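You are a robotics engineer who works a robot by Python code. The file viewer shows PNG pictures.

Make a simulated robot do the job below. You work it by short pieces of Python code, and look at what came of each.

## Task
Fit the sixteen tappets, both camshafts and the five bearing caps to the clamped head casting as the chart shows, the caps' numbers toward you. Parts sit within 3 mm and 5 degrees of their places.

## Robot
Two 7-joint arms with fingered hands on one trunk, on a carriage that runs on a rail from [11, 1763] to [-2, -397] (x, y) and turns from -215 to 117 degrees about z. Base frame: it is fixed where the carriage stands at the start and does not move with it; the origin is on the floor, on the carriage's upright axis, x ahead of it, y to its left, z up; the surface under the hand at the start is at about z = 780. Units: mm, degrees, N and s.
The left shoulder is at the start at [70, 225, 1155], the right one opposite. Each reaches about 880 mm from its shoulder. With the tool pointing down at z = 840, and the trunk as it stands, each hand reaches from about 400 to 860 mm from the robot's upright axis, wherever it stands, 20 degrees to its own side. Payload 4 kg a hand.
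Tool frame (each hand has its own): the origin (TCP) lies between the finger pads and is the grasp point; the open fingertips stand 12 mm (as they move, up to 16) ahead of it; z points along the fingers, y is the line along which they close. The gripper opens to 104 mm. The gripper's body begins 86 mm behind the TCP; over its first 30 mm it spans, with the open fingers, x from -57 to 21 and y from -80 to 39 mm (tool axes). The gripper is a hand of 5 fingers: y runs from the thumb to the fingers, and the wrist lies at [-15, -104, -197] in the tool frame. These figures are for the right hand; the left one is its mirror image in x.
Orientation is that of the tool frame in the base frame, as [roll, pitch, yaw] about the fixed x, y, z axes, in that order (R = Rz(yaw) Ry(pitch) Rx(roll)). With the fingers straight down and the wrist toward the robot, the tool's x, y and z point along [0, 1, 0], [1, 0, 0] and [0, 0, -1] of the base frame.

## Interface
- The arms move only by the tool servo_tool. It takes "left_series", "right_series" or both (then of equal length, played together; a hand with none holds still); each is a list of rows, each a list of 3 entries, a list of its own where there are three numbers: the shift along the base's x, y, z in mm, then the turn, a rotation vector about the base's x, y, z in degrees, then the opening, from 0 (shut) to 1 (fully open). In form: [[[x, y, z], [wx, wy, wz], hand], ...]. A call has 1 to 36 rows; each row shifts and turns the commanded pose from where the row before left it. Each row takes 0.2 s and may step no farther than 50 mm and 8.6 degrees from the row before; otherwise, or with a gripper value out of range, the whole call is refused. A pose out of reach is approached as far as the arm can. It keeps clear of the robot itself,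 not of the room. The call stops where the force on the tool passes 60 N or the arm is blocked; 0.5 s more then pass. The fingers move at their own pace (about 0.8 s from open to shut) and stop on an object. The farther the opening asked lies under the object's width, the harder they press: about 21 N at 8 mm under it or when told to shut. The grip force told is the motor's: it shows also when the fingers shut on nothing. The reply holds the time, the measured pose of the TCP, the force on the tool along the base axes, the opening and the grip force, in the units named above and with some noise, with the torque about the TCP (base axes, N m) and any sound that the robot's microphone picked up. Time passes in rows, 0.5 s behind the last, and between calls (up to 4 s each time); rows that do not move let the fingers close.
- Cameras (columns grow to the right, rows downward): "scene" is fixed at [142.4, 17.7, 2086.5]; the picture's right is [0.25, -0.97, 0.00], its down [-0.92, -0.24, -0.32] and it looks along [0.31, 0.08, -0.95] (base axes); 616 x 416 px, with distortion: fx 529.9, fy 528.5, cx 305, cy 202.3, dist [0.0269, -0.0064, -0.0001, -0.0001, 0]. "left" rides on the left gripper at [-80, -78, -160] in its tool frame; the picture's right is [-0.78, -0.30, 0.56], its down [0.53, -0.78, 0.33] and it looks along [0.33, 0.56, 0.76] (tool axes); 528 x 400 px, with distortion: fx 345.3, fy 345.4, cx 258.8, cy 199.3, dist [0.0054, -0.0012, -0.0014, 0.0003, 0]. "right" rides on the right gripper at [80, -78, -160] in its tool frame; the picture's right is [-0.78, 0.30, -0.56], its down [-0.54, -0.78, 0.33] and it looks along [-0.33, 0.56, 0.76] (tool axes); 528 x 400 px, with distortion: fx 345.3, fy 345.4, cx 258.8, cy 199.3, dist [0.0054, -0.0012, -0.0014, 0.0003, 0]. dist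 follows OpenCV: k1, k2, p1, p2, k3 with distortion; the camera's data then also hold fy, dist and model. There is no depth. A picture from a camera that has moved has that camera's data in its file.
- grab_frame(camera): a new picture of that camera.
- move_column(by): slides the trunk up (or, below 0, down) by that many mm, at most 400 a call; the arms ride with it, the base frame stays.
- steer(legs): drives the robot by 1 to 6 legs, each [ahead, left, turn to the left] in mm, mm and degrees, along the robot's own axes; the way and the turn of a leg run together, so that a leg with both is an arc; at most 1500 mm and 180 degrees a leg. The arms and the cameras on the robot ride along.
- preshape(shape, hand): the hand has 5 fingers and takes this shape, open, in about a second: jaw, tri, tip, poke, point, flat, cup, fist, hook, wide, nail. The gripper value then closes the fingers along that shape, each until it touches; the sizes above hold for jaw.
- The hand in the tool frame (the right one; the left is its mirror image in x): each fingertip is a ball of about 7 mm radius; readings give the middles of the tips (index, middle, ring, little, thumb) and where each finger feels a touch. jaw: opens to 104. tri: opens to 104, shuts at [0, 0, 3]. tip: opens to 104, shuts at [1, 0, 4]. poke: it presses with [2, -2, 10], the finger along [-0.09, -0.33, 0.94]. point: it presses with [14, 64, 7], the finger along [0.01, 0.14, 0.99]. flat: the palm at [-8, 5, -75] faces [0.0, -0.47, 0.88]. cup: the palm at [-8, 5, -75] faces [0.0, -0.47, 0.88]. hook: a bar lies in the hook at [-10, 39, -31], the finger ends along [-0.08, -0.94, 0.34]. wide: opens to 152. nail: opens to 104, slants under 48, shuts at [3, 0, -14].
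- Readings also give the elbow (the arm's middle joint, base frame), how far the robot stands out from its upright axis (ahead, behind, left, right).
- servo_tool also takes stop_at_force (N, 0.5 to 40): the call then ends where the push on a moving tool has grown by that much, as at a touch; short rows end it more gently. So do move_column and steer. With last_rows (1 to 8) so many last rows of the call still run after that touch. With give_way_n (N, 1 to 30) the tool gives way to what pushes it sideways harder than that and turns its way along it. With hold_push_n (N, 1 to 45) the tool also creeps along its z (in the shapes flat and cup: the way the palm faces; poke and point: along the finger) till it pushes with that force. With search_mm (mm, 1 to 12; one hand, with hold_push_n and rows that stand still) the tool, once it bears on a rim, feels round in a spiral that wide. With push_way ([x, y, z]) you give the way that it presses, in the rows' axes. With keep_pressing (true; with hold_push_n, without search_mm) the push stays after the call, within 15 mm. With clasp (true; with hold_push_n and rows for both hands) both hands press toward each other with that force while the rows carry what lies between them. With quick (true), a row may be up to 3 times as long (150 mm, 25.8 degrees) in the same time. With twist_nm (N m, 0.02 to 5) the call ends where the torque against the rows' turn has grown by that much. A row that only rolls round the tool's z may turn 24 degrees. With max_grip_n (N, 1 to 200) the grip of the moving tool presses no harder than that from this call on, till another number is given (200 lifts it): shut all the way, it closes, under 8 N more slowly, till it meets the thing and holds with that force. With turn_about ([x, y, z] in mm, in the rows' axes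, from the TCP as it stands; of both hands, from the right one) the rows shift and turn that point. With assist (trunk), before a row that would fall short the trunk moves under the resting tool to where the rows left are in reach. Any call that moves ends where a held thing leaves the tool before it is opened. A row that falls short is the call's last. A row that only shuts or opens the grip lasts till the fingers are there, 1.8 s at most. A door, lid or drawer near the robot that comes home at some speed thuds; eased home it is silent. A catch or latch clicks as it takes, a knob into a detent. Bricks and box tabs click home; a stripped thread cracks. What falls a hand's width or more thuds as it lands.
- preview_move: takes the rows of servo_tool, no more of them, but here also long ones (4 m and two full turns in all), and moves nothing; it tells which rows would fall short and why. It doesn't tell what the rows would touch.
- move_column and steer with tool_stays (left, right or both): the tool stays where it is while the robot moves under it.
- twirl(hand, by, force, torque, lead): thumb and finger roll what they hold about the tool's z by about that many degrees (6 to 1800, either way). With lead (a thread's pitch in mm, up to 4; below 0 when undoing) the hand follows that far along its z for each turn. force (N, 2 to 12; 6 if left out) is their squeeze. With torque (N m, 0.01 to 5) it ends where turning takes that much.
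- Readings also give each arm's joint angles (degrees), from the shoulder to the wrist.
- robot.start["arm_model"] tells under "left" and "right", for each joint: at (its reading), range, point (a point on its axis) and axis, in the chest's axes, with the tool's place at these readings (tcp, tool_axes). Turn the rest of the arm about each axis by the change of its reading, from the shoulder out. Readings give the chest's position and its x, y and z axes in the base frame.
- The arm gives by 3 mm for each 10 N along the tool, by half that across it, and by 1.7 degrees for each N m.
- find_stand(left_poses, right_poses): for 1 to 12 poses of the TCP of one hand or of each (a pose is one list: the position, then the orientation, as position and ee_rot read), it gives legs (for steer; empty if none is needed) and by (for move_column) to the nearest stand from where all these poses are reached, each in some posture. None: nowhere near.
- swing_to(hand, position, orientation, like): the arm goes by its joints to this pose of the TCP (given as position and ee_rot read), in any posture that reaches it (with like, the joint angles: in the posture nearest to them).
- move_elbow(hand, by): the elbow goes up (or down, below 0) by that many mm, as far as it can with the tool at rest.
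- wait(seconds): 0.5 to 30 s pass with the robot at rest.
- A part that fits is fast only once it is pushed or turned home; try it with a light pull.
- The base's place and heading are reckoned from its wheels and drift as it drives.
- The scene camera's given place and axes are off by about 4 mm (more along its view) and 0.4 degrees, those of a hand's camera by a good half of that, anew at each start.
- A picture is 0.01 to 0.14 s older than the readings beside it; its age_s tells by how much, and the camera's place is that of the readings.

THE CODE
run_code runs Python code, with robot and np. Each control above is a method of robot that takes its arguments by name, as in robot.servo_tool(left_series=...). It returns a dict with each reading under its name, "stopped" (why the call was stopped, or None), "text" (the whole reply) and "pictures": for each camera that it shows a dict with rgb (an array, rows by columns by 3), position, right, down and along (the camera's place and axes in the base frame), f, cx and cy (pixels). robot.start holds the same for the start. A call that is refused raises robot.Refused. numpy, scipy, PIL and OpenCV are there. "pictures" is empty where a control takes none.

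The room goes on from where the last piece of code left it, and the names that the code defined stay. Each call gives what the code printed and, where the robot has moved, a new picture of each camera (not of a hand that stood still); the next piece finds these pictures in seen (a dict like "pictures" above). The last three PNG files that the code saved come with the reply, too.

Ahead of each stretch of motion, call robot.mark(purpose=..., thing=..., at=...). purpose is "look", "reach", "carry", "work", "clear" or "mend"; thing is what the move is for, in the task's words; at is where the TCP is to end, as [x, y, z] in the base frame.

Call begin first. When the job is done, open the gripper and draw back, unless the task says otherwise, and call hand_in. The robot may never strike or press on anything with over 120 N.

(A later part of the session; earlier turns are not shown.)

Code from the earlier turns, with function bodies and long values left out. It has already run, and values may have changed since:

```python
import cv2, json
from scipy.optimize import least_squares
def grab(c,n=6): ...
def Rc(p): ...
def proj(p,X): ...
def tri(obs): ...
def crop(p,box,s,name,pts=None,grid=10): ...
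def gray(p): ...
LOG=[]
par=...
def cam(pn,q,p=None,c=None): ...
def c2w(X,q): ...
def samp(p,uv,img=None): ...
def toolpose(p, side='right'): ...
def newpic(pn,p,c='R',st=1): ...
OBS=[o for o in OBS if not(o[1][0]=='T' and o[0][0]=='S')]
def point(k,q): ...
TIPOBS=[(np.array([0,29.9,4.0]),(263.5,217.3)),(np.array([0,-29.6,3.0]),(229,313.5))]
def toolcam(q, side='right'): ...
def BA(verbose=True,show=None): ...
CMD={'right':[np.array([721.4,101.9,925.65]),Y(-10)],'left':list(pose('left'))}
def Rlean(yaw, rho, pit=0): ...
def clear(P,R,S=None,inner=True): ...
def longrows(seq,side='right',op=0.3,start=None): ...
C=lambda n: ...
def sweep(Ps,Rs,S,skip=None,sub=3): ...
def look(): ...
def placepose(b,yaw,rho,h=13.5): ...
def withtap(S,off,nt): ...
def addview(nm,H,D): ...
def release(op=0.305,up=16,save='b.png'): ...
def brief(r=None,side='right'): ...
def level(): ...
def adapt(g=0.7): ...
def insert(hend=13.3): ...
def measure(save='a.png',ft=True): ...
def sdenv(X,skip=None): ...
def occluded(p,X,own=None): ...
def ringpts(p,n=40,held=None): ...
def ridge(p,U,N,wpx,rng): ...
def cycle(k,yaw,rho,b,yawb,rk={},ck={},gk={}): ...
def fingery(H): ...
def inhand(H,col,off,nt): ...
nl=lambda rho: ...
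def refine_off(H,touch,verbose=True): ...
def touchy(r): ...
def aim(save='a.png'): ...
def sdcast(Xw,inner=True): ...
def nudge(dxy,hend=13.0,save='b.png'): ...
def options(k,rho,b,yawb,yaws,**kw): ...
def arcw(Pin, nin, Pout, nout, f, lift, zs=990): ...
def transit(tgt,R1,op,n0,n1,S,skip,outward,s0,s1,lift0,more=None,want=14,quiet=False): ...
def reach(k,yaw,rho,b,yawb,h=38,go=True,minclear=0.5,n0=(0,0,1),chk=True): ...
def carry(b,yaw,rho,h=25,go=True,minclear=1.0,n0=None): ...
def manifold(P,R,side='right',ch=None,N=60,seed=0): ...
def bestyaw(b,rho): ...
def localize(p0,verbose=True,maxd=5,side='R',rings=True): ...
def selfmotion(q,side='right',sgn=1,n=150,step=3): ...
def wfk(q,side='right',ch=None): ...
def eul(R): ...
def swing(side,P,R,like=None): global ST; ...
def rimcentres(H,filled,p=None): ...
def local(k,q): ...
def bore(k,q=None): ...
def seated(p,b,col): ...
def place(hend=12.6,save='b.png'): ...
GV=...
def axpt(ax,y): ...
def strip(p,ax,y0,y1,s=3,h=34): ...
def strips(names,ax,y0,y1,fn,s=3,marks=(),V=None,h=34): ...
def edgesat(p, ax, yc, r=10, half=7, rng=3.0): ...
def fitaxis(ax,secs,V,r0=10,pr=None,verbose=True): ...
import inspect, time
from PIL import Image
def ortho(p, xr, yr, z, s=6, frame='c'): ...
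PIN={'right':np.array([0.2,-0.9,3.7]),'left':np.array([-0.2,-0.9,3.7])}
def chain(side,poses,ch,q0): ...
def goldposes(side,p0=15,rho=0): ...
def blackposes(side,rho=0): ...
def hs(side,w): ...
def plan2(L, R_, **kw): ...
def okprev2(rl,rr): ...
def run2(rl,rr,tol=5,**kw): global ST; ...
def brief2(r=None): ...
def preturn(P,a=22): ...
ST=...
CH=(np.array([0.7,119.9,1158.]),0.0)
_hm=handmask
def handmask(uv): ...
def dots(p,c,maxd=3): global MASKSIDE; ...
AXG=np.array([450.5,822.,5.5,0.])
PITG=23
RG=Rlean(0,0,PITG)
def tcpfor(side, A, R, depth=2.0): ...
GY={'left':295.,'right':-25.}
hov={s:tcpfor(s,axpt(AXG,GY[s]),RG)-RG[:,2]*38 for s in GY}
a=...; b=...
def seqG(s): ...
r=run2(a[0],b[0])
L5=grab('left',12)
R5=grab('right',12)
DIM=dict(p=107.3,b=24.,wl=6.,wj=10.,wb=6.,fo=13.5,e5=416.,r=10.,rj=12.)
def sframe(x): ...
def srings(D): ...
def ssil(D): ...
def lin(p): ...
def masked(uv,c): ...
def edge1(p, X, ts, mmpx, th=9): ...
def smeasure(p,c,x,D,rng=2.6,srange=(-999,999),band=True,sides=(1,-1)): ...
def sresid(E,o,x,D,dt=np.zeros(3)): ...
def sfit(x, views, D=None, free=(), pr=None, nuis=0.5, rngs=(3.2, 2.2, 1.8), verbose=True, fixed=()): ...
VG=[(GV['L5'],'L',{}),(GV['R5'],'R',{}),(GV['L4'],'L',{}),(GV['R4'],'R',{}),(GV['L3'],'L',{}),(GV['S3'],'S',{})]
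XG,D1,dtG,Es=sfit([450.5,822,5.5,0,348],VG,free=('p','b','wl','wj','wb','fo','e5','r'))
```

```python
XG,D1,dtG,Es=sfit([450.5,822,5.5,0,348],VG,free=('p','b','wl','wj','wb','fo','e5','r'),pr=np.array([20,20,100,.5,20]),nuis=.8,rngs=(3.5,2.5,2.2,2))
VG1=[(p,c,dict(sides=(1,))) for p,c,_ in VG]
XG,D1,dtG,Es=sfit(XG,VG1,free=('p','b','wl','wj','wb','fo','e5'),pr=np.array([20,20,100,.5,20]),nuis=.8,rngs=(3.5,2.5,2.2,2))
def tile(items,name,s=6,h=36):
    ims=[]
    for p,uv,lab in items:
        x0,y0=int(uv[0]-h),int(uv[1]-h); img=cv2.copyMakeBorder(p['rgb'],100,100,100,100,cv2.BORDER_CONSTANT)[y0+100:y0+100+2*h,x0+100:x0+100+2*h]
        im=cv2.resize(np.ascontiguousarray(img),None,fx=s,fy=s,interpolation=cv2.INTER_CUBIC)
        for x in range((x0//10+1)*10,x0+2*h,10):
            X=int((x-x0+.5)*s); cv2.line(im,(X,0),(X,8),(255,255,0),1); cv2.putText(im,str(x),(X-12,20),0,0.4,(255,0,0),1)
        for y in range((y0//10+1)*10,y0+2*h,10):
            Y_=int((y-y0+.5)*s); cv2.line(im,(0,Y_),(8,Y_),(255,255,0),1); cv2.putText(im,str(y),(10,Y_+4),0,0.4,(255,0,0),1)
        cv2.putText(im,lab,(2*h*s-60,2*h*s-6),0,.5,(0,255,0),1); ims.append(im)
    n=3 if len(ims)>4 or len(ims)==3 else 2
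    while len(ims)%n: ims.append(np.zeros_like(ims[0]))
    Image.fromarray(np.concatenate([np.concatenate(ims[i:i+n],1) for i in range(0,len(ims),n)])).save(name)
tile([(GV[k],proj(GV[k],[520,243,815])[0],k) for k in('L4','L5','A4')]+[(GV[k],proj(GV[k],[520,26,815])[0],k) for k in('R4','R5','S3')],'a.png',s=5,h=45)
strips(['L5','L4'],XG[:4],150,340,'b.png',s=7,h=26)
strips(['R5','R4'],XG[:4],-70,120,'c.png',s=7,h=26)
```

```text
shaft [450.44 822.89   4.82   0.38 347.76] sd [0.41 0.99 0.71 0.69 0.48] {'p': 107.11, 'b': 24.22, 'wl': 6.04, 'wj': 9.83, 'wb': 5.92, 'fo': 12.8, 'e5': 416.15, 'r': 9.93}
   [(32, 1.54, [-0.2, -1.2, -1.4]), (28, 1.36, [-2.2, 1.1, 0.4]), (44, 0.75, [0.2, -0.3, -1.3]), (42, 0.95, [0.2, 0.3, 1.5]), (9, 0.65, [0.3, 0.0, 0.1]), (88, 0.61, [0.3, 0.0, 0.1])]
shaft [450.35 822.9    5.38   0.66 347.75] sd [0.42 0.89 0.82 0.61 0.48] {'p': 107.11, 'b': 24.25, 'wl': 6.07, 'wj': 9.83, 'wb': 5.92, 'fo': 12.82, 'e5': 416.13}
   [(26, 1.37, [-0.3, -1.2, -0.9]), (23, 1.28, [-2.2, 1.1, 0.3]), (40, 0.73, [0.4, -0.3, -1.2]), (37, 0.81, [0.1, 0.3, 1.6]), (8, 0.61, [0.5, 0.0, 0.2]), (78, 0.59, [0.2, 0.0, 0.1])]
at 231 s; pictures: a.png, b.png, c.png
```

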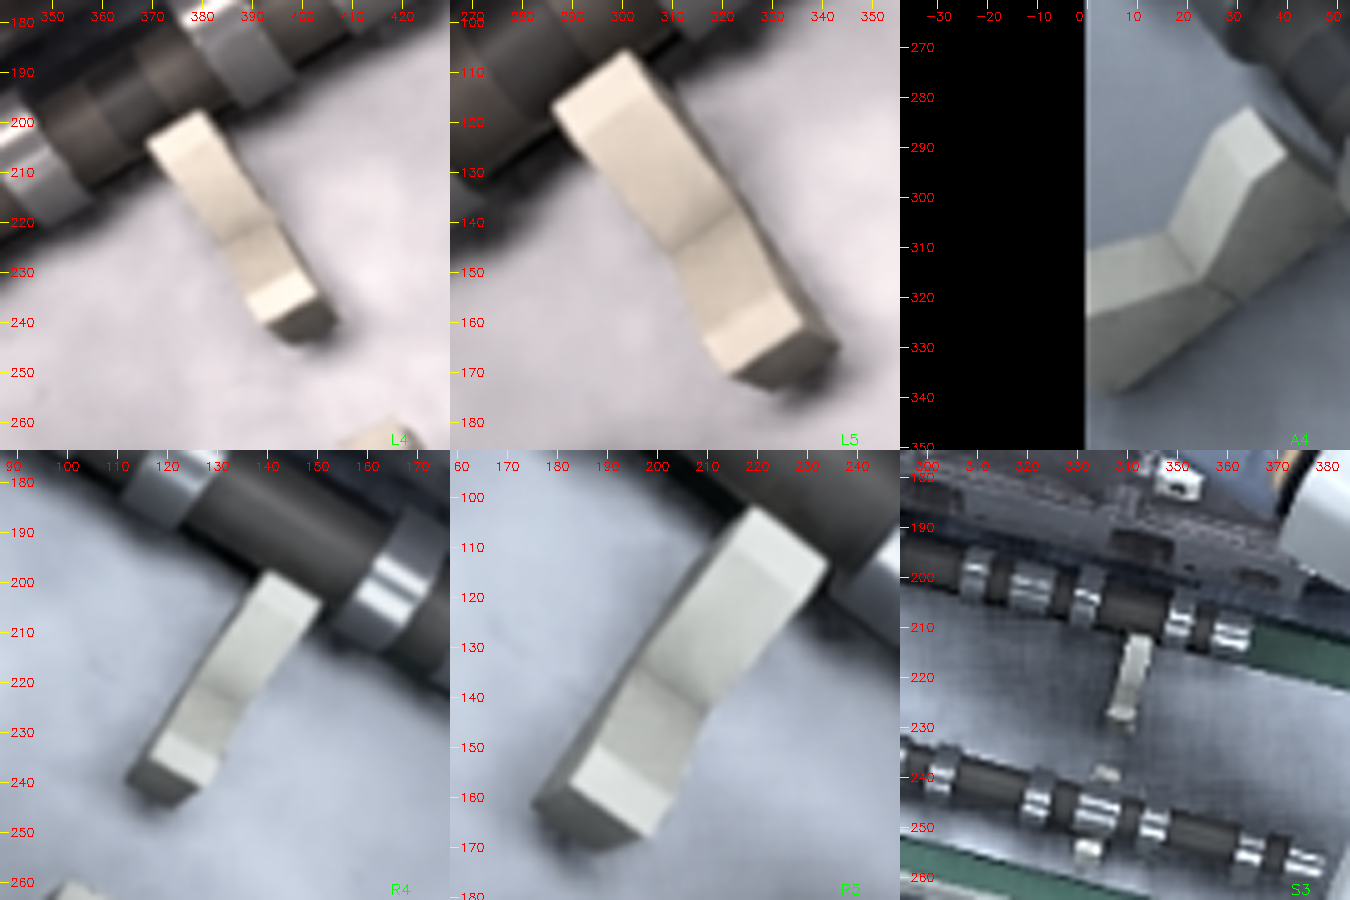

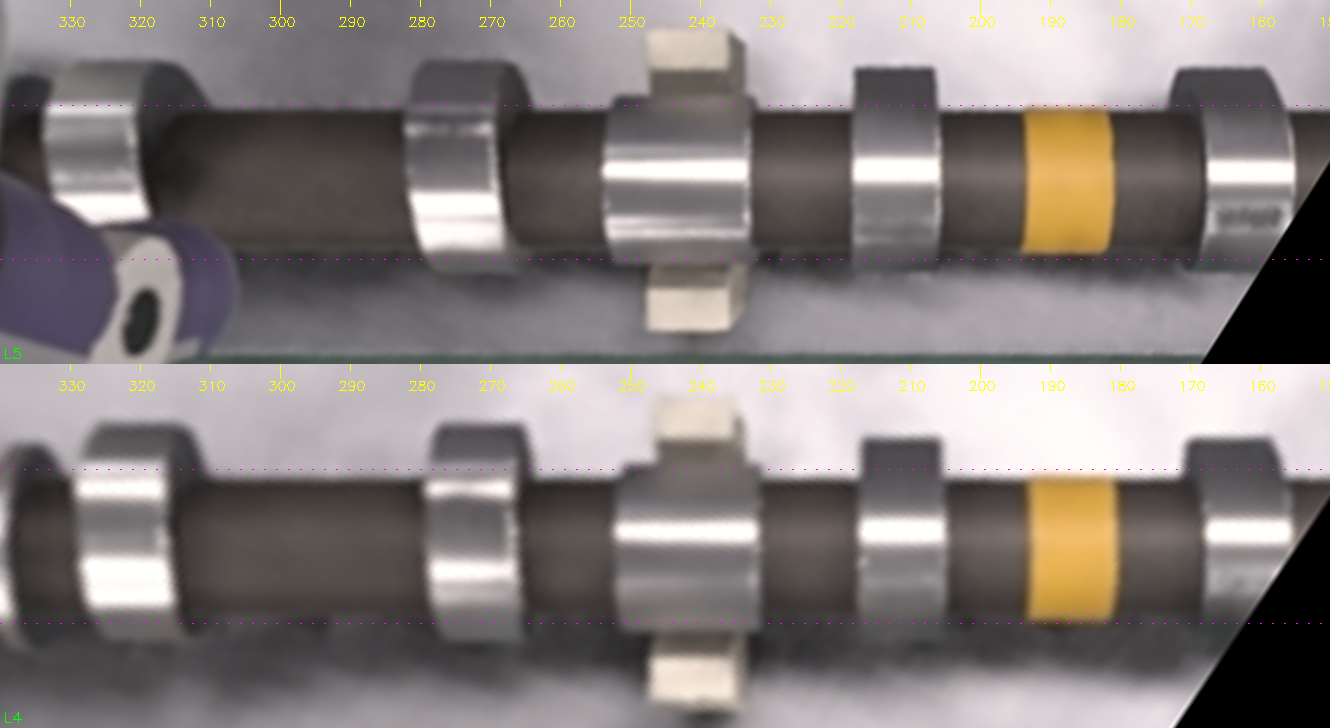

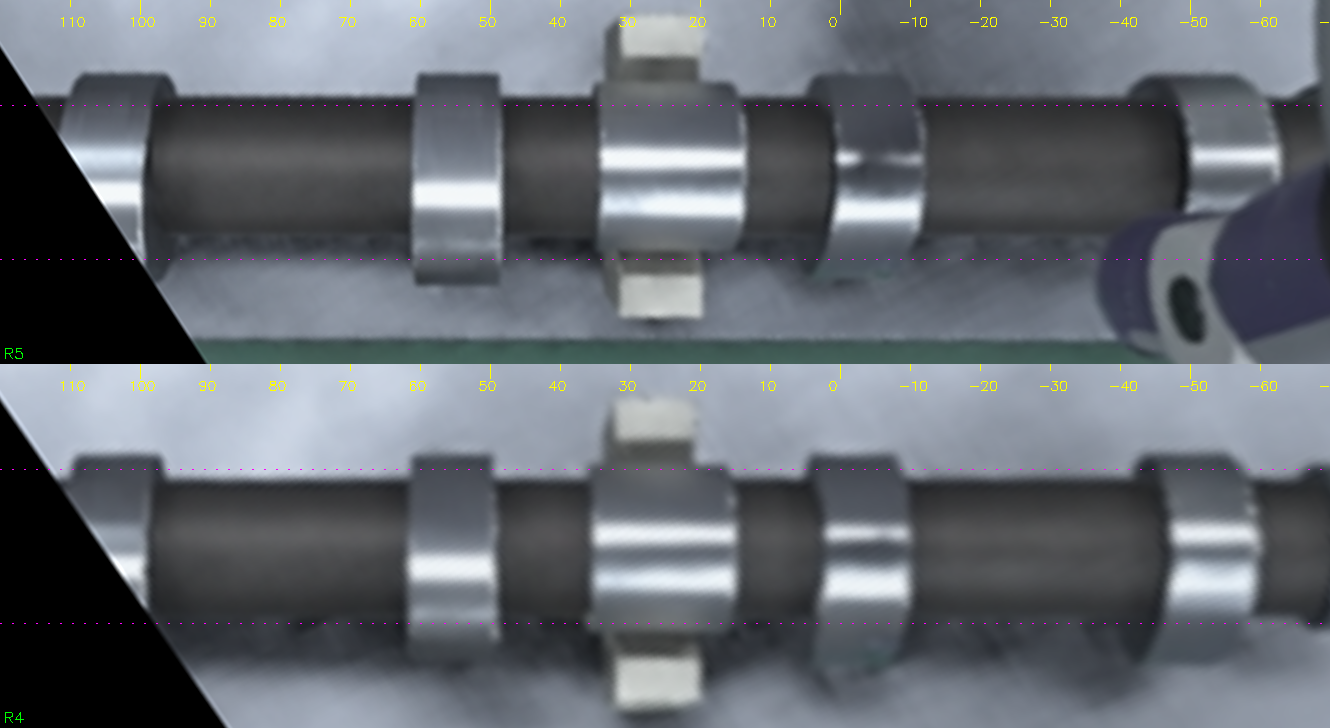

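```python
DIM.update(p=107.15,b=24.2,wl=6.0,wj=9.85,wb=5.95,fo=12.9,e5=416.3,r=9.95)
XG[3]=0
GS={'left':-0.5*DIM['p'],'right':-3.5*DIM['p']}
now={'left':toolpose(L5,'left')[0]+dtG[0],'right':toolpose(R5,'right')[0]+dtG[1]}
tg={s:tcpfor(s,axpt(XG,XG[4]+GS[s]),RG,2.0) for s in GS}
mv={s:tg[s]-now[s] for s in GS}; print(now,tg,mv)
a,b=plan2(dict(wps=[CMD['left'][0]+mv['left']]),dict(wps=[CMD['right'][0]+mv['right']]),vmax=16,acc=10)
z=[0,0,0]
rl=a[0]+[[z,z,0.38],[z,z,0.0],[z,z,0.0]]; rr=b[0]+[[z,z,0.38],[z,z,0.0],[z,z,0.0]]
robot.mark(purpose='reach',thing='gold-gear camshaft',at=tg['right'].round().tolist())
r=run2(rl,rr,max_grip_n=200); brief2(); print(r['left_fingertips'],r['right_fingertips'])
print([l for l in r['text'].split('\n') if 'touch' in l or 'feel' in l])
L6=grab('left',8); R6=grab('right',8)
```

```text
{'left': array([467.58629628, 293.80470392, 857.94175121]), 'right': array([463.7879794 , -25.3320022 , 857.65740683])} {'left': array([452.61892461, 294.37894786, 824.1173852 ]), 'right': array([450.89102015, -27.47105214, 824.1173852 ])} {'left': array([-14.96737167,   0.57424394, -33.824366  ]), 'right': array([-12.89695926,  -2.13904994, -33.54002163])}
stop None t 234.7
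  left P [453.5, 293.3, 825.1] [-157.2, 0.1, 89.7] cmd [452.7 295.8 824.4] F [1.4, 0.1, 0.5] T [-0.02, -0.03, 0.01] w 13.4 g 21.0 q [70.8, 50.6, -87.4, 116.6, 60.5, -79.0, 68.2]
  right P [452.2, -27.5, 823.0] [-157.1, -0.1, 90.5] cmd [453.  -27.3 824.7] F [0.5, 0.3, 0.3] T [-0.03, -0.02, -0.01] w 10.8 g 20.9 q [74.9, 46.1, -92.7, 115.8, -119.1, 77.9, -107.0]
   * left_mean force [0.59, -0.11, -0.03]
   * left_touch [[0.1, 10.7, 4.8], None, None, None, [0.5, -9.4, 4.1]]
   * right_mean force [0.07, -0.2, 0.27]
   * right_touch [[0.9, 9.1, 5.2], None, None, None, [-0.1, -13.2, 3.9]]
[[0.0, 14.5, 3.8], [7.7, -2.4, -54.4], [23.6, -6.5, -61.6], [35.7, -6.3, -67.5], [-0.3, -12.9, 3.2]] [[0.9, 11.5, 4.0], [-7.9, -2.8, -56.1], [-24.7, -6.2, -64.0], [-36.7, -6.6, -69.0], [-0.4, -16.4, 3.2]]
['left_touch: [[0.1, 10.7, 4.8], -, -, -, [0.5, -9.4, 4.1]]', 'right_touch: [[0.9, 9.1, 5.2], -, -, -, [-0.1, -13.2, 3.9]]']
at 235 s; pictures: scene, right, left
```

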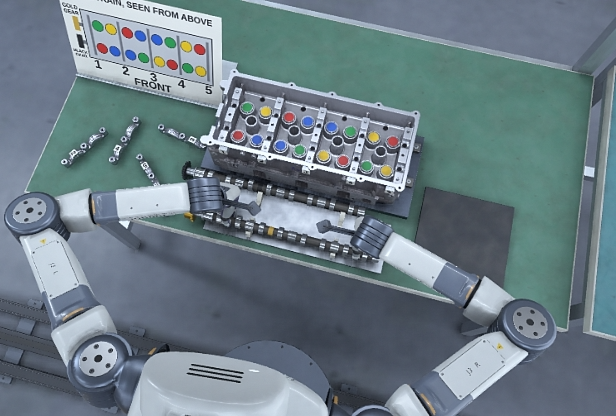

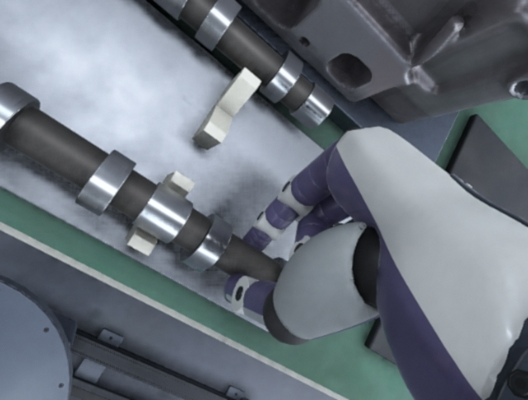

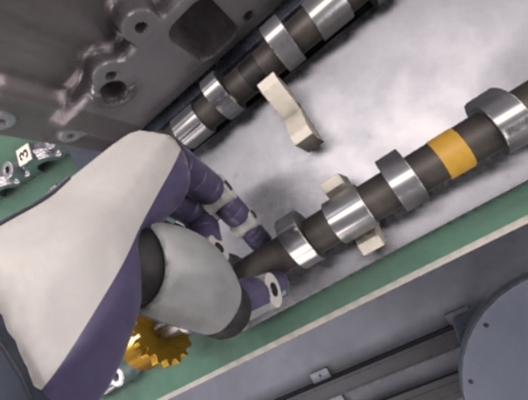

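```python
def inhand(p,side,x0,verbose=True):
    # shaft pose seen by one hand camera, expressed in that tool's frame
    c=side[0].upper(); pc=cam(None,par,p,c); Pt,Rt=toolpose(p,side)
    x,D,dt,Es=sfit(x0,[(pc,c,{})],nuis=1e-3,pr=np.array([5,5,10,6,5]),rngs=(3.5,2.5,2,2),verbose=False)
    O,u=sframe(x); Ot=(O-Pt)@Rt; ut=u@Rt; s0=-Ot[0]/ut[0]; A=Ot+s0*ut
    res=sresid(Es[0],pc['position'],x,D)
    if verbose: print(side,'axis in tool (y,z)',A[1:].round(2),'s at pinch',round(s0,2),'dir',ut.round(4),'n',len(res),'rms',np.sqrt((res**2).mean()).round(2),'x',x.round(1))
    return x,A,s0,ut
inhand(L6,'left',XG); inhand(R6,'right',XG)
robot.mark(purpose='carry',thing='gold-gear camshaft',at=(CMD['right'][0]+[0,0,22]).round().tolist())
rows=[[[0,0,d],z,0.0] for d in(3,5,7,7)]+[[z,z,0.0]]*2
r=run2(rows,rows,tol=7); brief2(); print(r['left_fingertips'],r['right_fingertips'])
L7=grab('left',8); R7=grab('right',8)
x_=XG+[0,19,0,0,0]
inhand(L7,'left',x_); inhand(R7,'right',x_)
```

```text
left axis in tool (y,z) [-2.68  1.65] s at pinch -53.96 dir [ 0.9999 -0.0061 -0.0083] n 30 rms 1.81 x [450.  823.9   2.4   7.4 348.8]
right axis in tool (y,z) [-1.43  4.3 ] s at pinch -375.83 dir [ 0.9997  0.0064 -0.0228] n 29 rms 1.46 x [451.8 824.1   6.6  20.5 348.2]
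  resync left [ 1.  -2.  -5.9]
  resync right [ -1.7  -0.9 -10.9]
stop stopped in row 5 (left hand): the held thing left the tool; the commanded pose is now the measured one t 236.1
  left P [453.7, 293.8, 840.5] [-157.2, 0.1, 89.7] cmd [453.7 293.8 840.5] F [0.4, -2.2, 2.6] T [-0.04, -0.04, 0.0] w 0.1 g 5.0 q [72.0, 50.8, -86.1, 117.5, 62.2, -80.7, 68.0]
  right P [451.3, -28.2, 835.8] [-157.0, -0.2, 90.4] cmd [451.3 -28.2 835.8] F [0.7, 2.5, -3.6] T [-0.03, -0.02, -0.06] w 10.7 g 21.2 q [76.0, 46.3, -91.9, 116.6, -117.5, 79.2, -107.1]
   * left_touch [[-2.6, 8.4, 11.2], None, None, None, None]
   * right_touch [[0.5, 9.0, 4.9], None, None, None, [0.5, -10.7, 3.5]]
   * stopped in row 5 (left hand) the held thing left the tool; the commanded pose is now the measured one
[[-1.0, 7.6, 3.9], [7.7, -4.0, -48.6], [24.1, -6.8, -56.3], [35.8, -8.2, -62.1], [0.0, -6.3, 3.1]] [[1.2, 13.4, 3.6], [-7.7, -2.8, -59.6], [-25.6, -5.1, -66.6], [-36.9, -5.7, -69.7], [0.7, -15.5, 2.9]]
left axis in tool (y,z) [ 2.42 14.55] s at pinch -55.16 dir [ 1.     -0.0008 -0.0019] n 29 rms 1.38 x [450.8 826.2   5.2   0.9 350.3]
right axis in tool (y,z) [-0.31  6.33] s at pinch -376.37 dir [ 0.9999  0.0141 -0.0059] n 29 rms 1.32 x [450.1 830.4   7.4   3.8 348.7]
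at 236 s; pictures: scene, right, left
```

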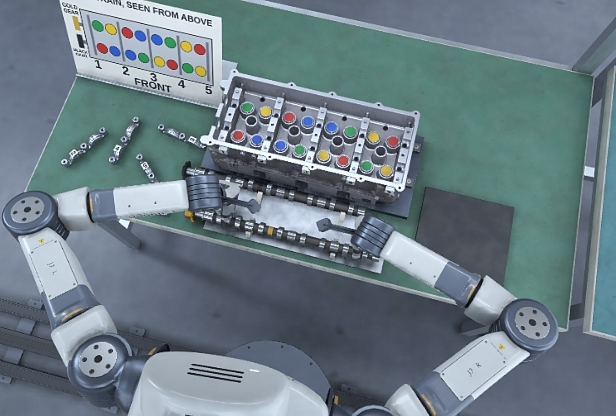

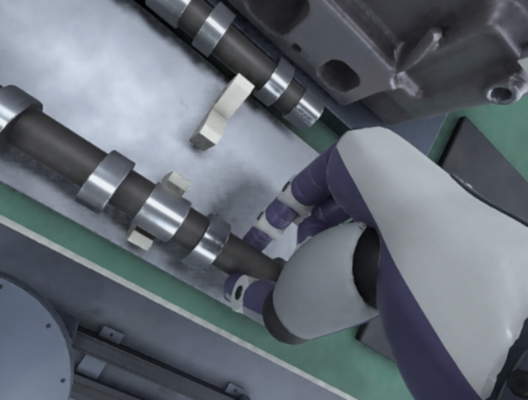

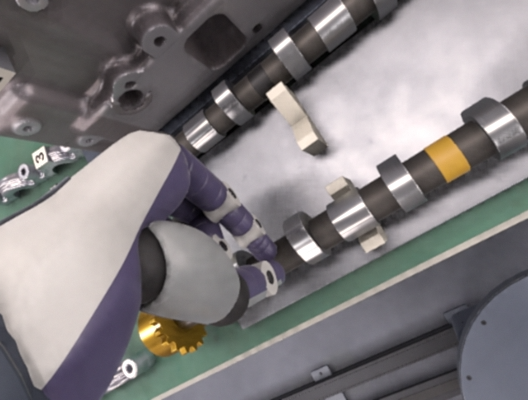

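```python
print(LOG[-1][:1500])
r=robot.wait(seconds=1.5); ST=r; LOG.append(r['text']); brief2(); print(r['left_fingertips'],r['right_fingertips'])
crop(L6,(180,170,380,340),6,'a.png'); crop(L7,(180,170,380,340),6,'b.png'); crop(R7,(150,170,350,340),6,'c.png')
```

```text
time: 236.1
left_position: [453.7, 293.8, 840.5]
left_ee_rot: [-157.2, 0.1, 89.7]
left_contact_force: [0.4, -2.2, 2.6]
left_ft_torque: [-0.04, -0.04, 0.0]
left_grip_width: 0.1
left_grasp_force: 5.0
left_shape: tip
left_fingertips: [[-1.0, 7.6, 3.9], [7.7, -4.0, -48.6], [24.1, -6.8, -56.3], [35.8, -8.2, -62.1], [0.0, -6.3, 3.1]]
left_touch: [[-2.6, 8.4, 11.2], -, -, -, -]
left_joint angles: [72.0, 50.8, -86.1, 117.5, 62.2, -80.7, 68.0]
left_elbow: [289.9, 597.6, 1091.3]
right_position: [451.3, -28.2, 835.8]
right_ee_rot: [-157.0, -0.2, 90.4]
right_contact_force: [0.7, 2.5, -3.6]
right_ft_torque: [-0.03, -0.02, -0.06]
right_grip_width: 10.7
right_grasp_force: 21.2
right_shape: tip
right_fingertips: [[1.2, 13.4, 3.6], [-7.7, -2.8, -59.6], [-25.6, -5.1, -66.6], [-36.9, -5.7, -69.7], [0.7, -15.5, 2.9]]
right_touch: [[0.5, 9.0, 4.9], -, -, -, [0.5, -10.7, 3.5]]
right_joint angles: [76.0, 46.3, -91.9, 116.6, -117.5, 79.2, -107.1]
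right_elbow: [314.5, -338.0, 1098.4]
left joints allow a turn about the tool's z of: [210.0, -140.0]
right joints allow a turn about the tool's z of: [310.0, -40.0]
trunk travel left (down, up): [-654.0, 286.0]
robot x, y, heading: [1.8, 120.6, 0.1]
stands out: [526.0, 228.0, 1864.0, 737.0]
chest position: [1.0, 119.6, 1159.1]
chest axes: [[1.0, -0.0004, -0.0003], [0.0004, 1.0, 0.0003], [0.0003, -0.0003, 1.0]]
stopped in row 5 (left hand): the held thing left the tool; the commanded pose is now the measured one
stop None t 237.6
  left P [454.1, 294.3, 840.3] [-157.2, 0.1, 89.8] cmd [453.7 293.8 840.5] F [3.3, -0.5, 3.3] T [-0.02, -0.05, 0.0] w 0.1 g 21.2 q [72.0, 50.8, -86.1, 117.4, 62.2, -80.7, 68.0]
  right P [451.5, -28.3, 835.3] [-157.0, -0.1, 90.3] cmd [451.3 -28.2 835.8] F [0.8, 1.4, -4.3] T [-0.02, 0.01, -0.04] w 10.7 g 21.2 q [75.9, 46.3, -91.9, 116.6, -117.6, 79.2, -107.2]
   * left_mean force [2.03, 0.05, 2.38]
   * right_mean force [0.44, 0.6, -3.96]
   * right_touch [[0.9, 8.2, 5.2], None, None, None, [1.0, -10.8, 5.0]]
[[-2.2, 5.0, 3.9], [7.6, -2.9, -57.7], [25.5, -4.8, -64.7], [35.8, -6.5, -69.6], [1.8, -2.8, 1.5]] [[1.2, 13.4, 3.6], [-7.7, -2.8, -59.6], [-25.6, -5.1, -66.6], [-36.9, -5.7, -69.7], [0.7, -15.5, 2.9]]
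at 238 s; pictures: scene, a.png, b.png, c.png
```

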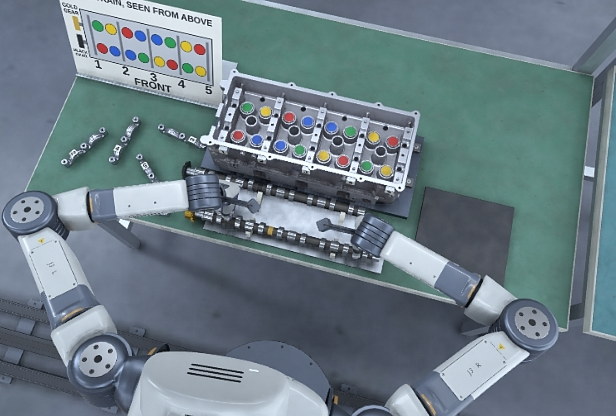

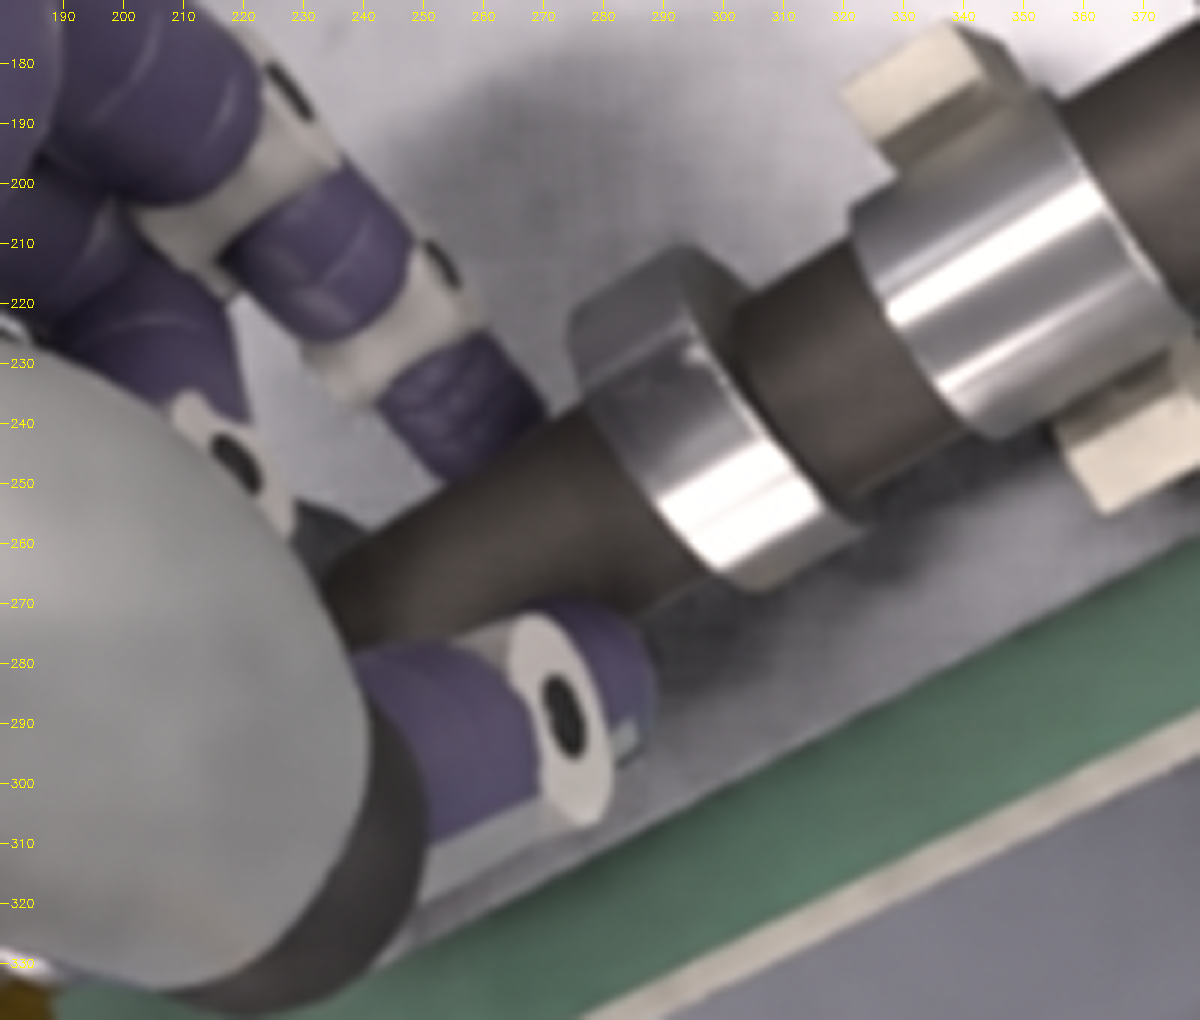

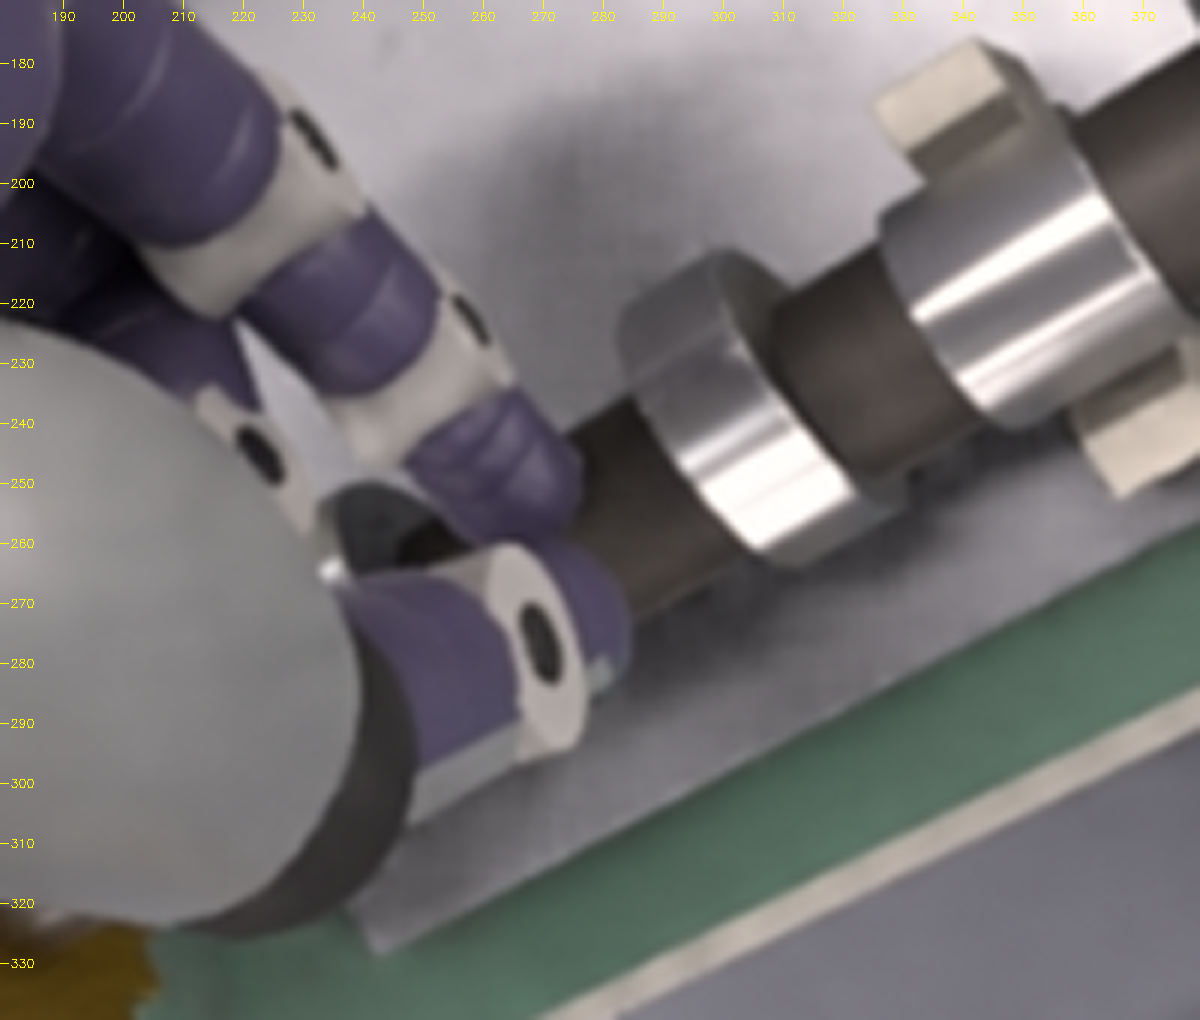

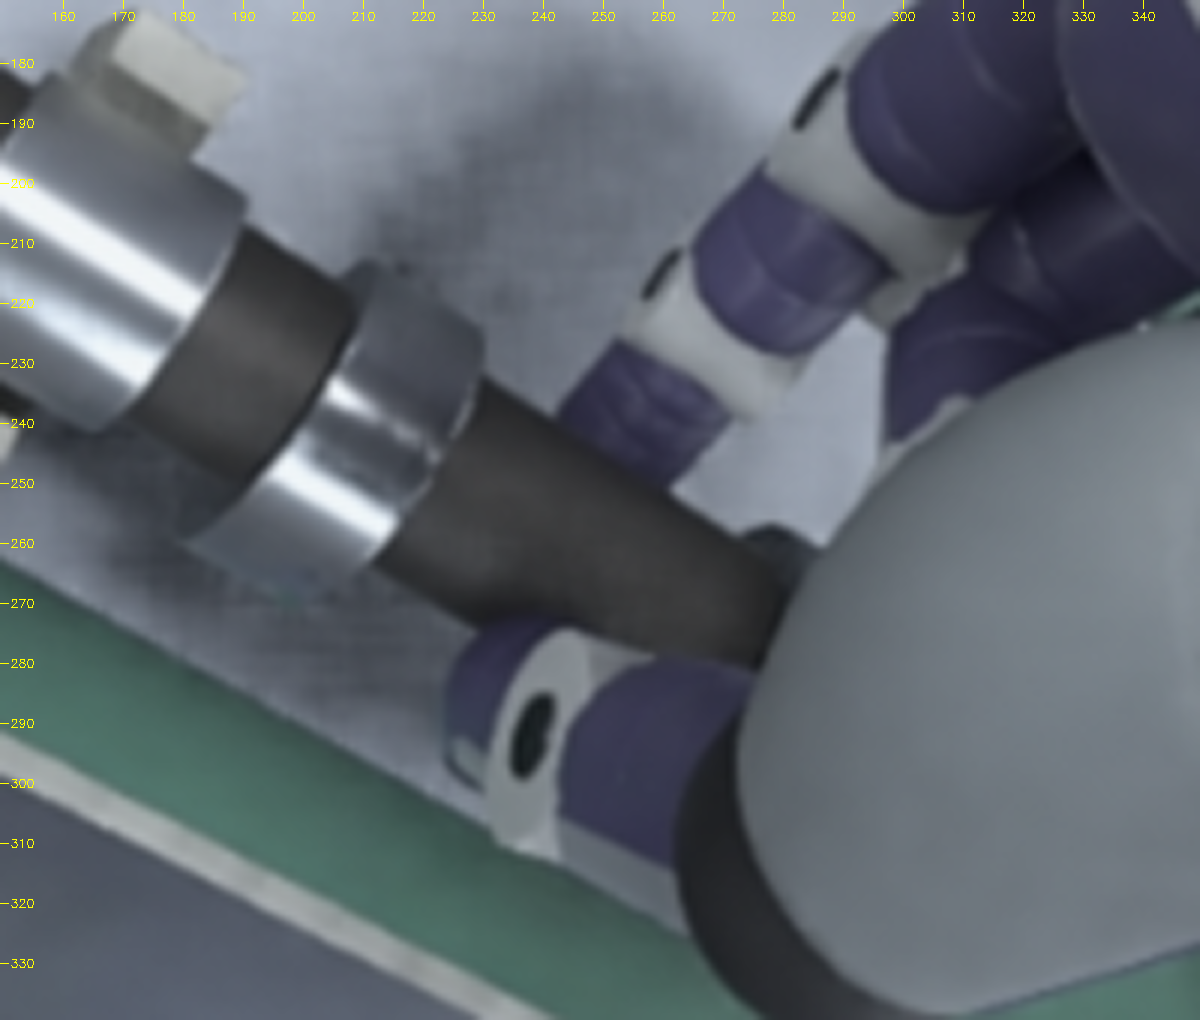

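```python
TCs={s:toolcam(par,s) for s in('left','right')}
def ballpts(s,c,r=7,n=40):
    tc=TCs[s]; c=np.array(c,float); v=c-tc['position']; v/=np.linalg.norm(v); a=np.cross(v,[0,0,1]); a/=np.linalg.norm(a); b=np.cross(v,a)
    t=np.linspace(0,2*np.pi,n,endpoint=False); return proj(tc,c+r*(np.cos(t)[:,None]*a+np.sin(t)[:,None]*b))
def tipsview(p,s,tips,box,name,sc=8):
    crop(p,box,sc,name,pts=np.concatenate([ballpts(s,tips[0],7),ballpts(s,tips[1],7)]))
    return np.array(Image.open(name))
A_=tipsview(L5,'left',[[-0.3,27.2,3.2],[1.0,-28.0,2.8]],(225,200,310,335),'a.png',7)
B_=tipsview(R5,'right',[[0,26.7,3.8],[-0.1,-27.7,2.2]],(205,200,290,335),'a.png',7)
Image.fromarray(np.concatenate([A_,B_],1)).save('a.png')
A_=tipsview(L6,'left',[[0,14.5,3.8],[-0.3,-12.9,3.2]],(225,215,310,315),'b.png',8)
B_=tipsview(R6,'right',[[0.9,11.5,4],[-0.4,-16.4,3.2]],(205,215,290,315),'b.png',8)
Image.fromarray(np.concatenate([A_,B_],1)).save('b.png')
for nm,p,c in(('L6',L6,'L'),('R6',R6,'R'),('L7',L7,'L'),('R7',R7,'R')): newpic(nm,p,c,2); GV[nm]=C(nm)
tile([(GV[k],proj(GV[k],[520,243,815])[0],k) for k in('L5','L6','L7')]+[(GV[k],proj(GV[k],[520,26,815])[0],k) for k in('R5','R6','R7')],'c.png',s=4,h=55)
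```

```text
at 238 s; pictures: a.png, b.png, c.png
```

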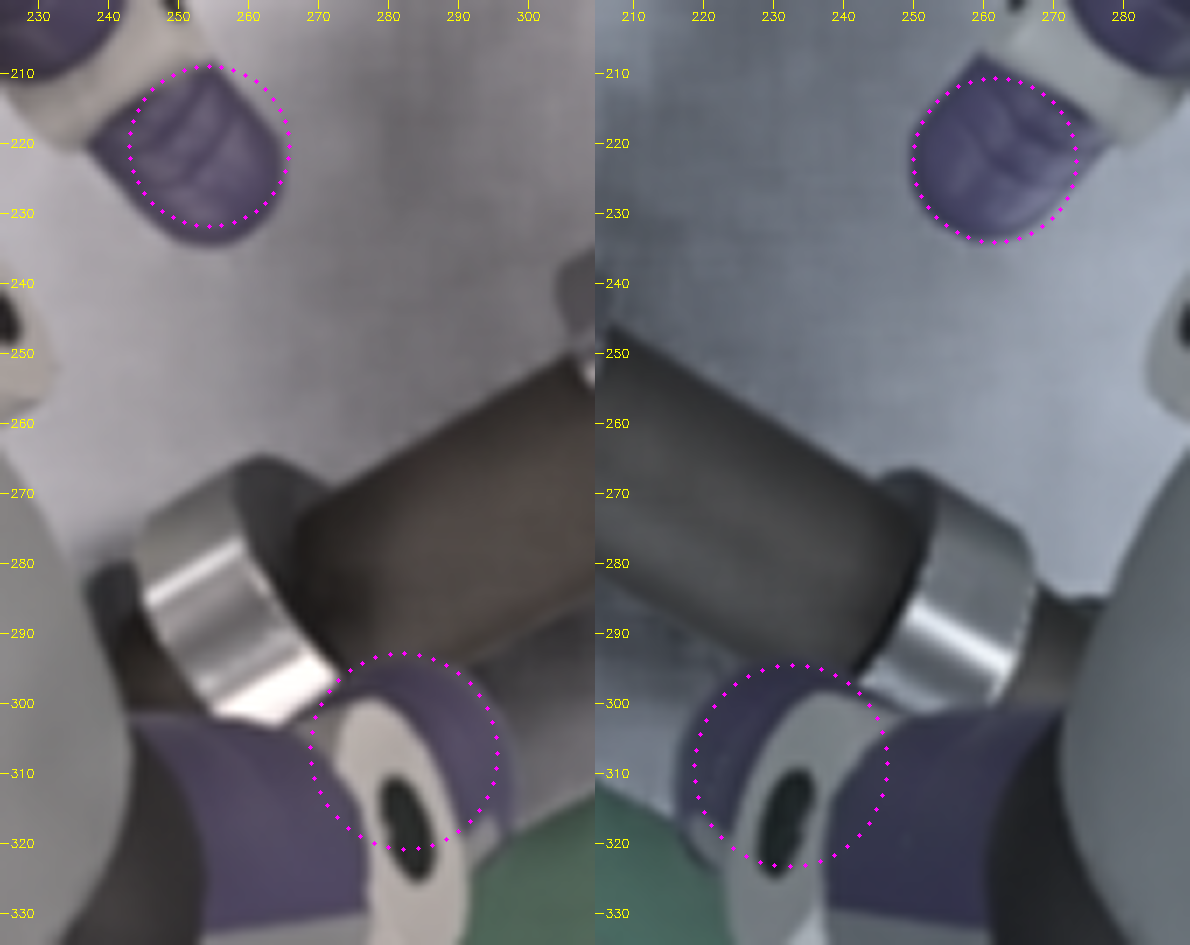

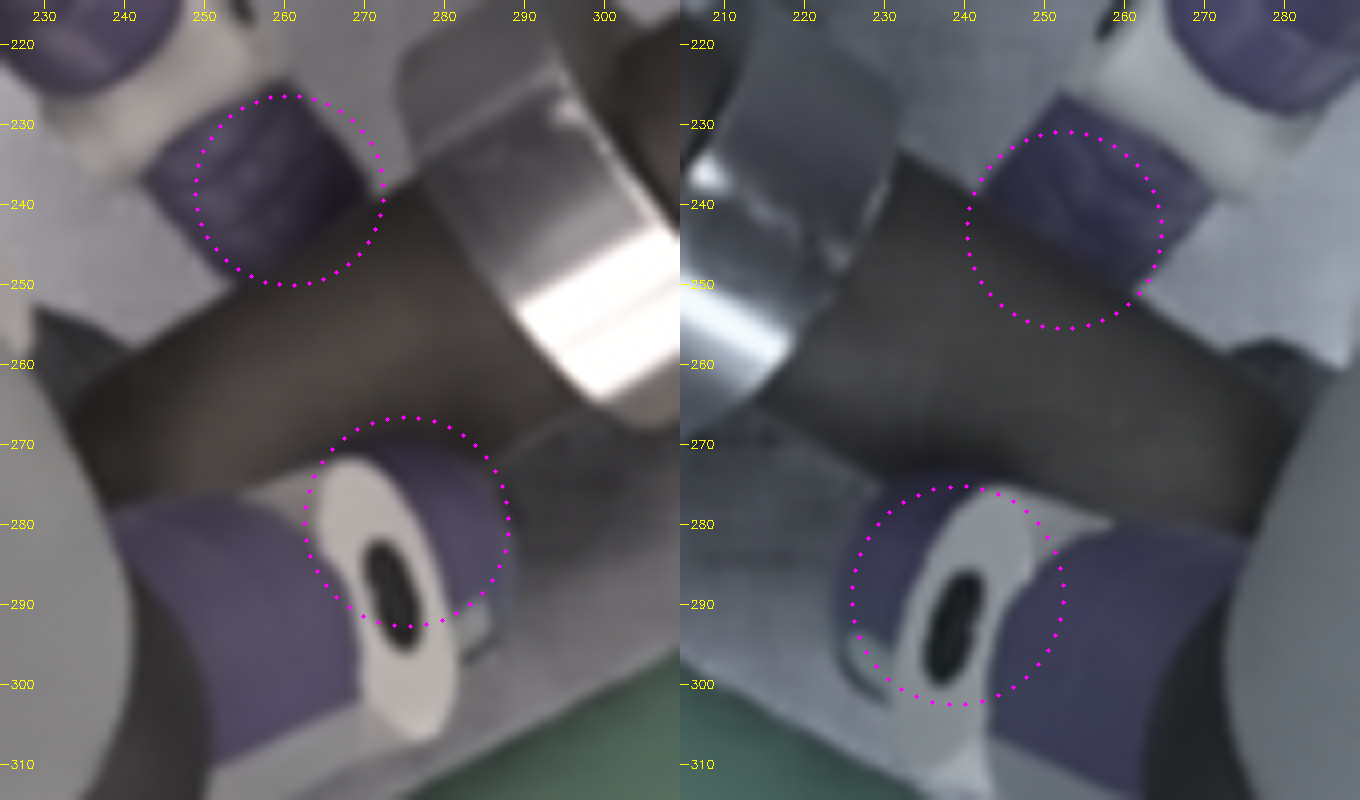

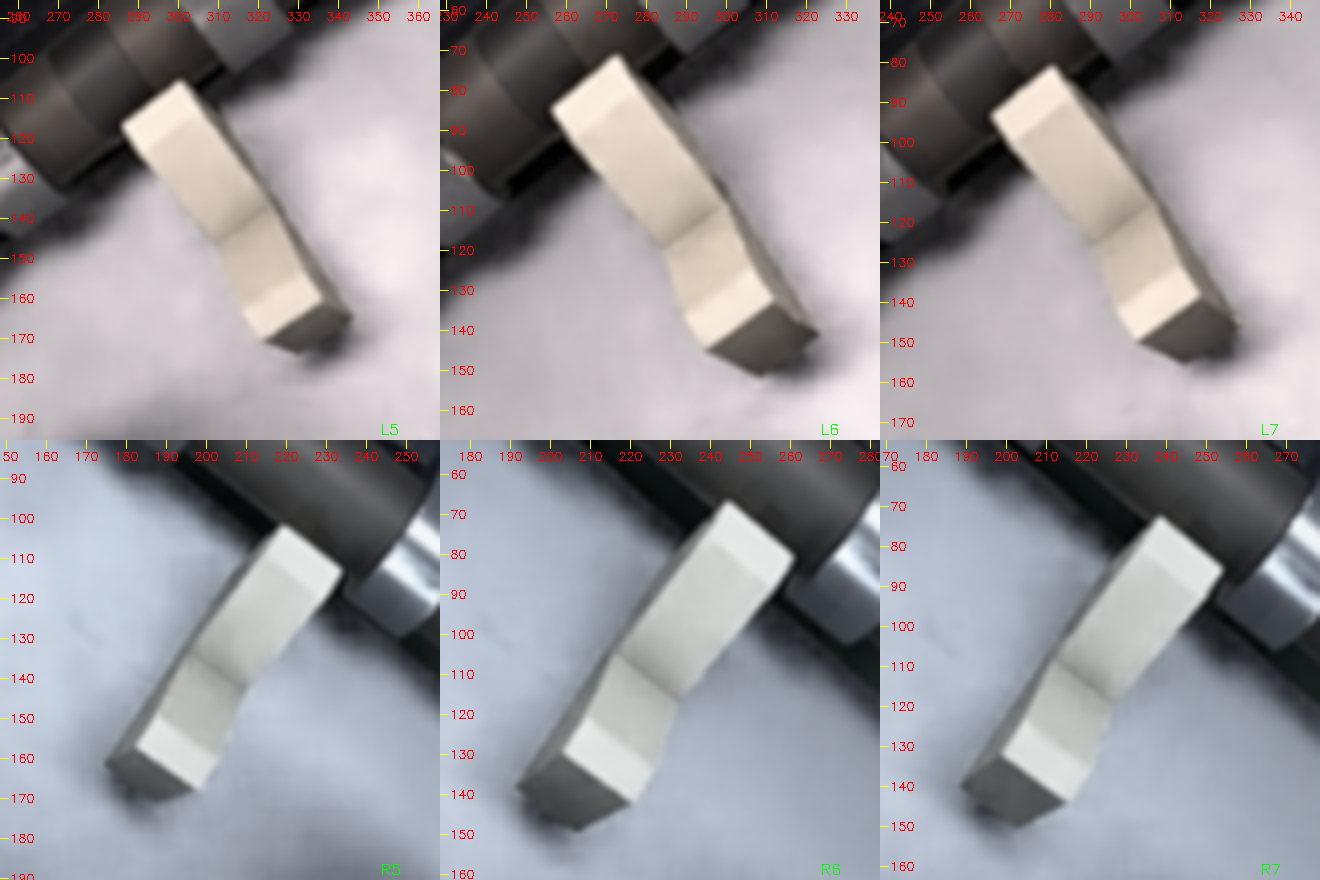

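```python
R8=grab('right',8); L8=grab('left',8)
x_=np.array([450.4,825.5,5.4,-28,347.9])
for p in(R7,R8): inhand(p,'right',x_)
d=cv2.phaseCorrelate(gray(R7)[190:290,130:240].astype(np.float32),gray(R8)[190:290,130:240].astype(np.float32)); print(d)
TIPL=[(np.array([0,27.2,3.5]),(254.2,222.7)),(np.array([0.3,-27.9,2.7]),(282.6,309.2))]
TIPOBS+= [(np.array([0,26.9,3.7]),(261.6,222.6)),(np.array([-0.1,-27.7,2.5]),(231.3,309.8))]
src=inspect.getsource(BA).replace("        if det: return D,et\n","        et=np.r_[et,proj(toolcam(q,'left'),[t[0] for t in TIPL])-np.array([t[1] for t in TIPL])]\n        if det: return D,et\n").replace('et.ravel()/1.5','et.ravel()/0.9')
exec(src)
corn={'L4':{'A':(369.3,204.3),'B':(379.5,197.8),'C':(391.3,240.3),'D':(402,233.7)},
'L5':{'A':(286,116.5),'B':(300.7,105.5),'C':(321.5,171),'D':(335.8,161)},
'L6':{'A':(256.3,84.5),'B':(272.3,71.3),'C':(295.3,145),'D':(312,133)},
'L7':{'A':(265.3,93.3),'B':(280.3,80.8),'C':(301.8,149.8),'D':(317.3,138.8)},
'A4':{'A':(32.3,281.7),'B':(39.7,291.3)},
'R4':{'E':(140.3,197.7),'F':(151,204.3),'G':(116.3,235),'H':(127.3,241.3)},
'R5':{'E':(219.5,101.7),'F':(234,113.5),'G':(182.7,157.3),'H':(198.3,168)},
'R6':{'E':(244.3,66.5),'F':(261.3,80.5),'G':(203,129.8),'H':(220.3,142.3)},
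'R7':{'E':(238.5,72.5),'F':(254.5,86),'G':(199.3,131.8),'H':(215.5,144)}}
for k in 'ABCDEFGH':
    X,e=tri([(C(pn),np.array(d[k])) for pn,d in corn.items() if k in d]); print(k,X.round(1),[v.tolist() for v in e])
    for j,a_ in enumerate('xyz'): par[f'X{k}{a_}']=X[j]
    for pn,d in corn.items():
        if k in d: OBS.append((pn,'X'+k,np.array(d[k])))
sd=BA(verbose=False)
print('; '.join(f'{k}={par[k]:.2f}±{sd[k]:.2f}' for k in par if k[:3] in('st2',) or (k[0] in 'LR' and k[2:]=='_') or k in('cx','cy','cz','cyaw')))
for k in 'ABCDEFGH': print(k,point('X'+k,par).round(1),round(sd[f'X{k}z'],2))
for pn in corn: print(pn,[round(float(par[f'{pn}n{j}']),2) for j in range(6)])
TCs={s:toolcam(par,s) for s in('left','right')}; TC=TCs['right']
print(proj(TCs['left'],[t[0] for t in TIPL])-[t[1] for t in TIPL],proj(TC,[t[0] for t in TIPOBS])-[t[1] for t in TIPOBS])
```

```text
right axis in tool (y,z) [-0.98  5.  ] s at pinch -376.31 dir [0.9997 0.0228 0.0113] n 29 rms 1.51 x [450.2 828.5   8.6 -15.4 348.6]
right axis in tool (y,z) [-0.91  5.07] s at pinch -376.22 dir [0.9997 0.0209 0.0097] n 29 rms 1.53 x [451.6 827.4   7.2 -16.7 347.3]
((0.11437050531714732, 0.177849919702048), 1.0230520029067993)
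A [543.9 247.4 818.2] [[-0.9, -0.4], [0.5, -0.1], [-0.2, 0.2], [2.0, 0.3], [-0.2, -0.7]]
B [543.8 235.5 818.4] [[-0.8, -0.2], [0.2, -0.3], [-0.4, -0.0], [2.0, 0.4], [-0.2, -0.4]]
C [498.8 246.9 821.9] [[-0.0, 0.1], [-0.1, -0.3], [-1.5, -0.3], [1.5, 0.4]]
D [499.  235.7 822. ] [[-0.2, 0.7], [0.4, -0.6], [-1.8, -0.6], [1.5, 0.0]]
E [542.   31.4 820.8] [[0.6, -0.5], [-2.1, 0.5], [0.4, 1.1], [1.0, -0.9]]
F [541.6  19.5 821.5] [[0.3, -0.6], [-1.6, 0.6], [0.2, 1.4], [1.0, -1.0]]
G [500.2  30.8 814.2] [[1.1, -0.9], [-1.9, 0.4], [-0.2, 1.2], [0.6, -0.2]]
H [500.1  19.1 814.3] [[1.0, -1.0], [-2.1, 0.4], [-0.2, 1.5], [0.8, -0.3]]
cx=680.56±0.34; cy=131.79±0.33; cz=930.35±0.52; cyaw=-0.34±0.06; L0_=0.48±0.42; L1_=0.91±0.43; L2_=-1.88±0.64; L3_=0.06±0.08; L4_=0.04±0.07; L5_=-0.09±0.07; R0_=0.69±0.29; R1_=0.84±0.30; R2_=2.81±0.46; R3_=-0.18±0.05; R4_=-0.04±0.05; R5_=0.13±0.05; st20=-0.41±0.52; st21=-0.08±0.78; st22=-0.02±0.07
A [544.2 246.9 818.3] 0.84
B [544.1 234.9 818.5] 0.83
C [500.6 246.9 816.6] 3.12
D [501.1 235.8 814.9] 3.47
E [544.3  31.2 814.6] 3.55
F [543.4  19.1 816.4] 3.5
G [500.2  31.  812.6] 5.37
H [500.1  19.2 812.6] 5.06
L4 [-0.84, -0.01, -0.57, -0.01, -0.03, -0.04]
L5 [0.14, -0.55, 0.59, 0.0, 0.01, -0.01]
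L6 [-0.43, -0.25, 0.33, 0.01, -0.01, 0.01]
L7 [0.99, 0.08, -0.11, -0.0, 0.02, 0.01]
A4 [1.25, -0.55, -0.86, 0.03, 0.03, 0.0]
R4 [0.39, -0.28, 0.9, -0.0, 0.01, 0.02]
R5 [-1.19, 0.23, -0.33, -0.01, -0.03, 0.0]
R6 [-0.4, 0.7, 0.51, -0.03, -0.01, 0.01]
R7 [0.17, -0.04, -0.39, 0.01, 0.01, -0.01]
[[-0.32456427  0.31431466]
 [ 0.1964251  -0.34801681]] [[-0.88104668  1.30661103]
 [ 0.88380181 -0.42175954]
 [-0.14457323 -0.07784953]
 [ 0.49530079 -0.30145718]]
at 238 s; pictures: none, as the robot has not moved
```

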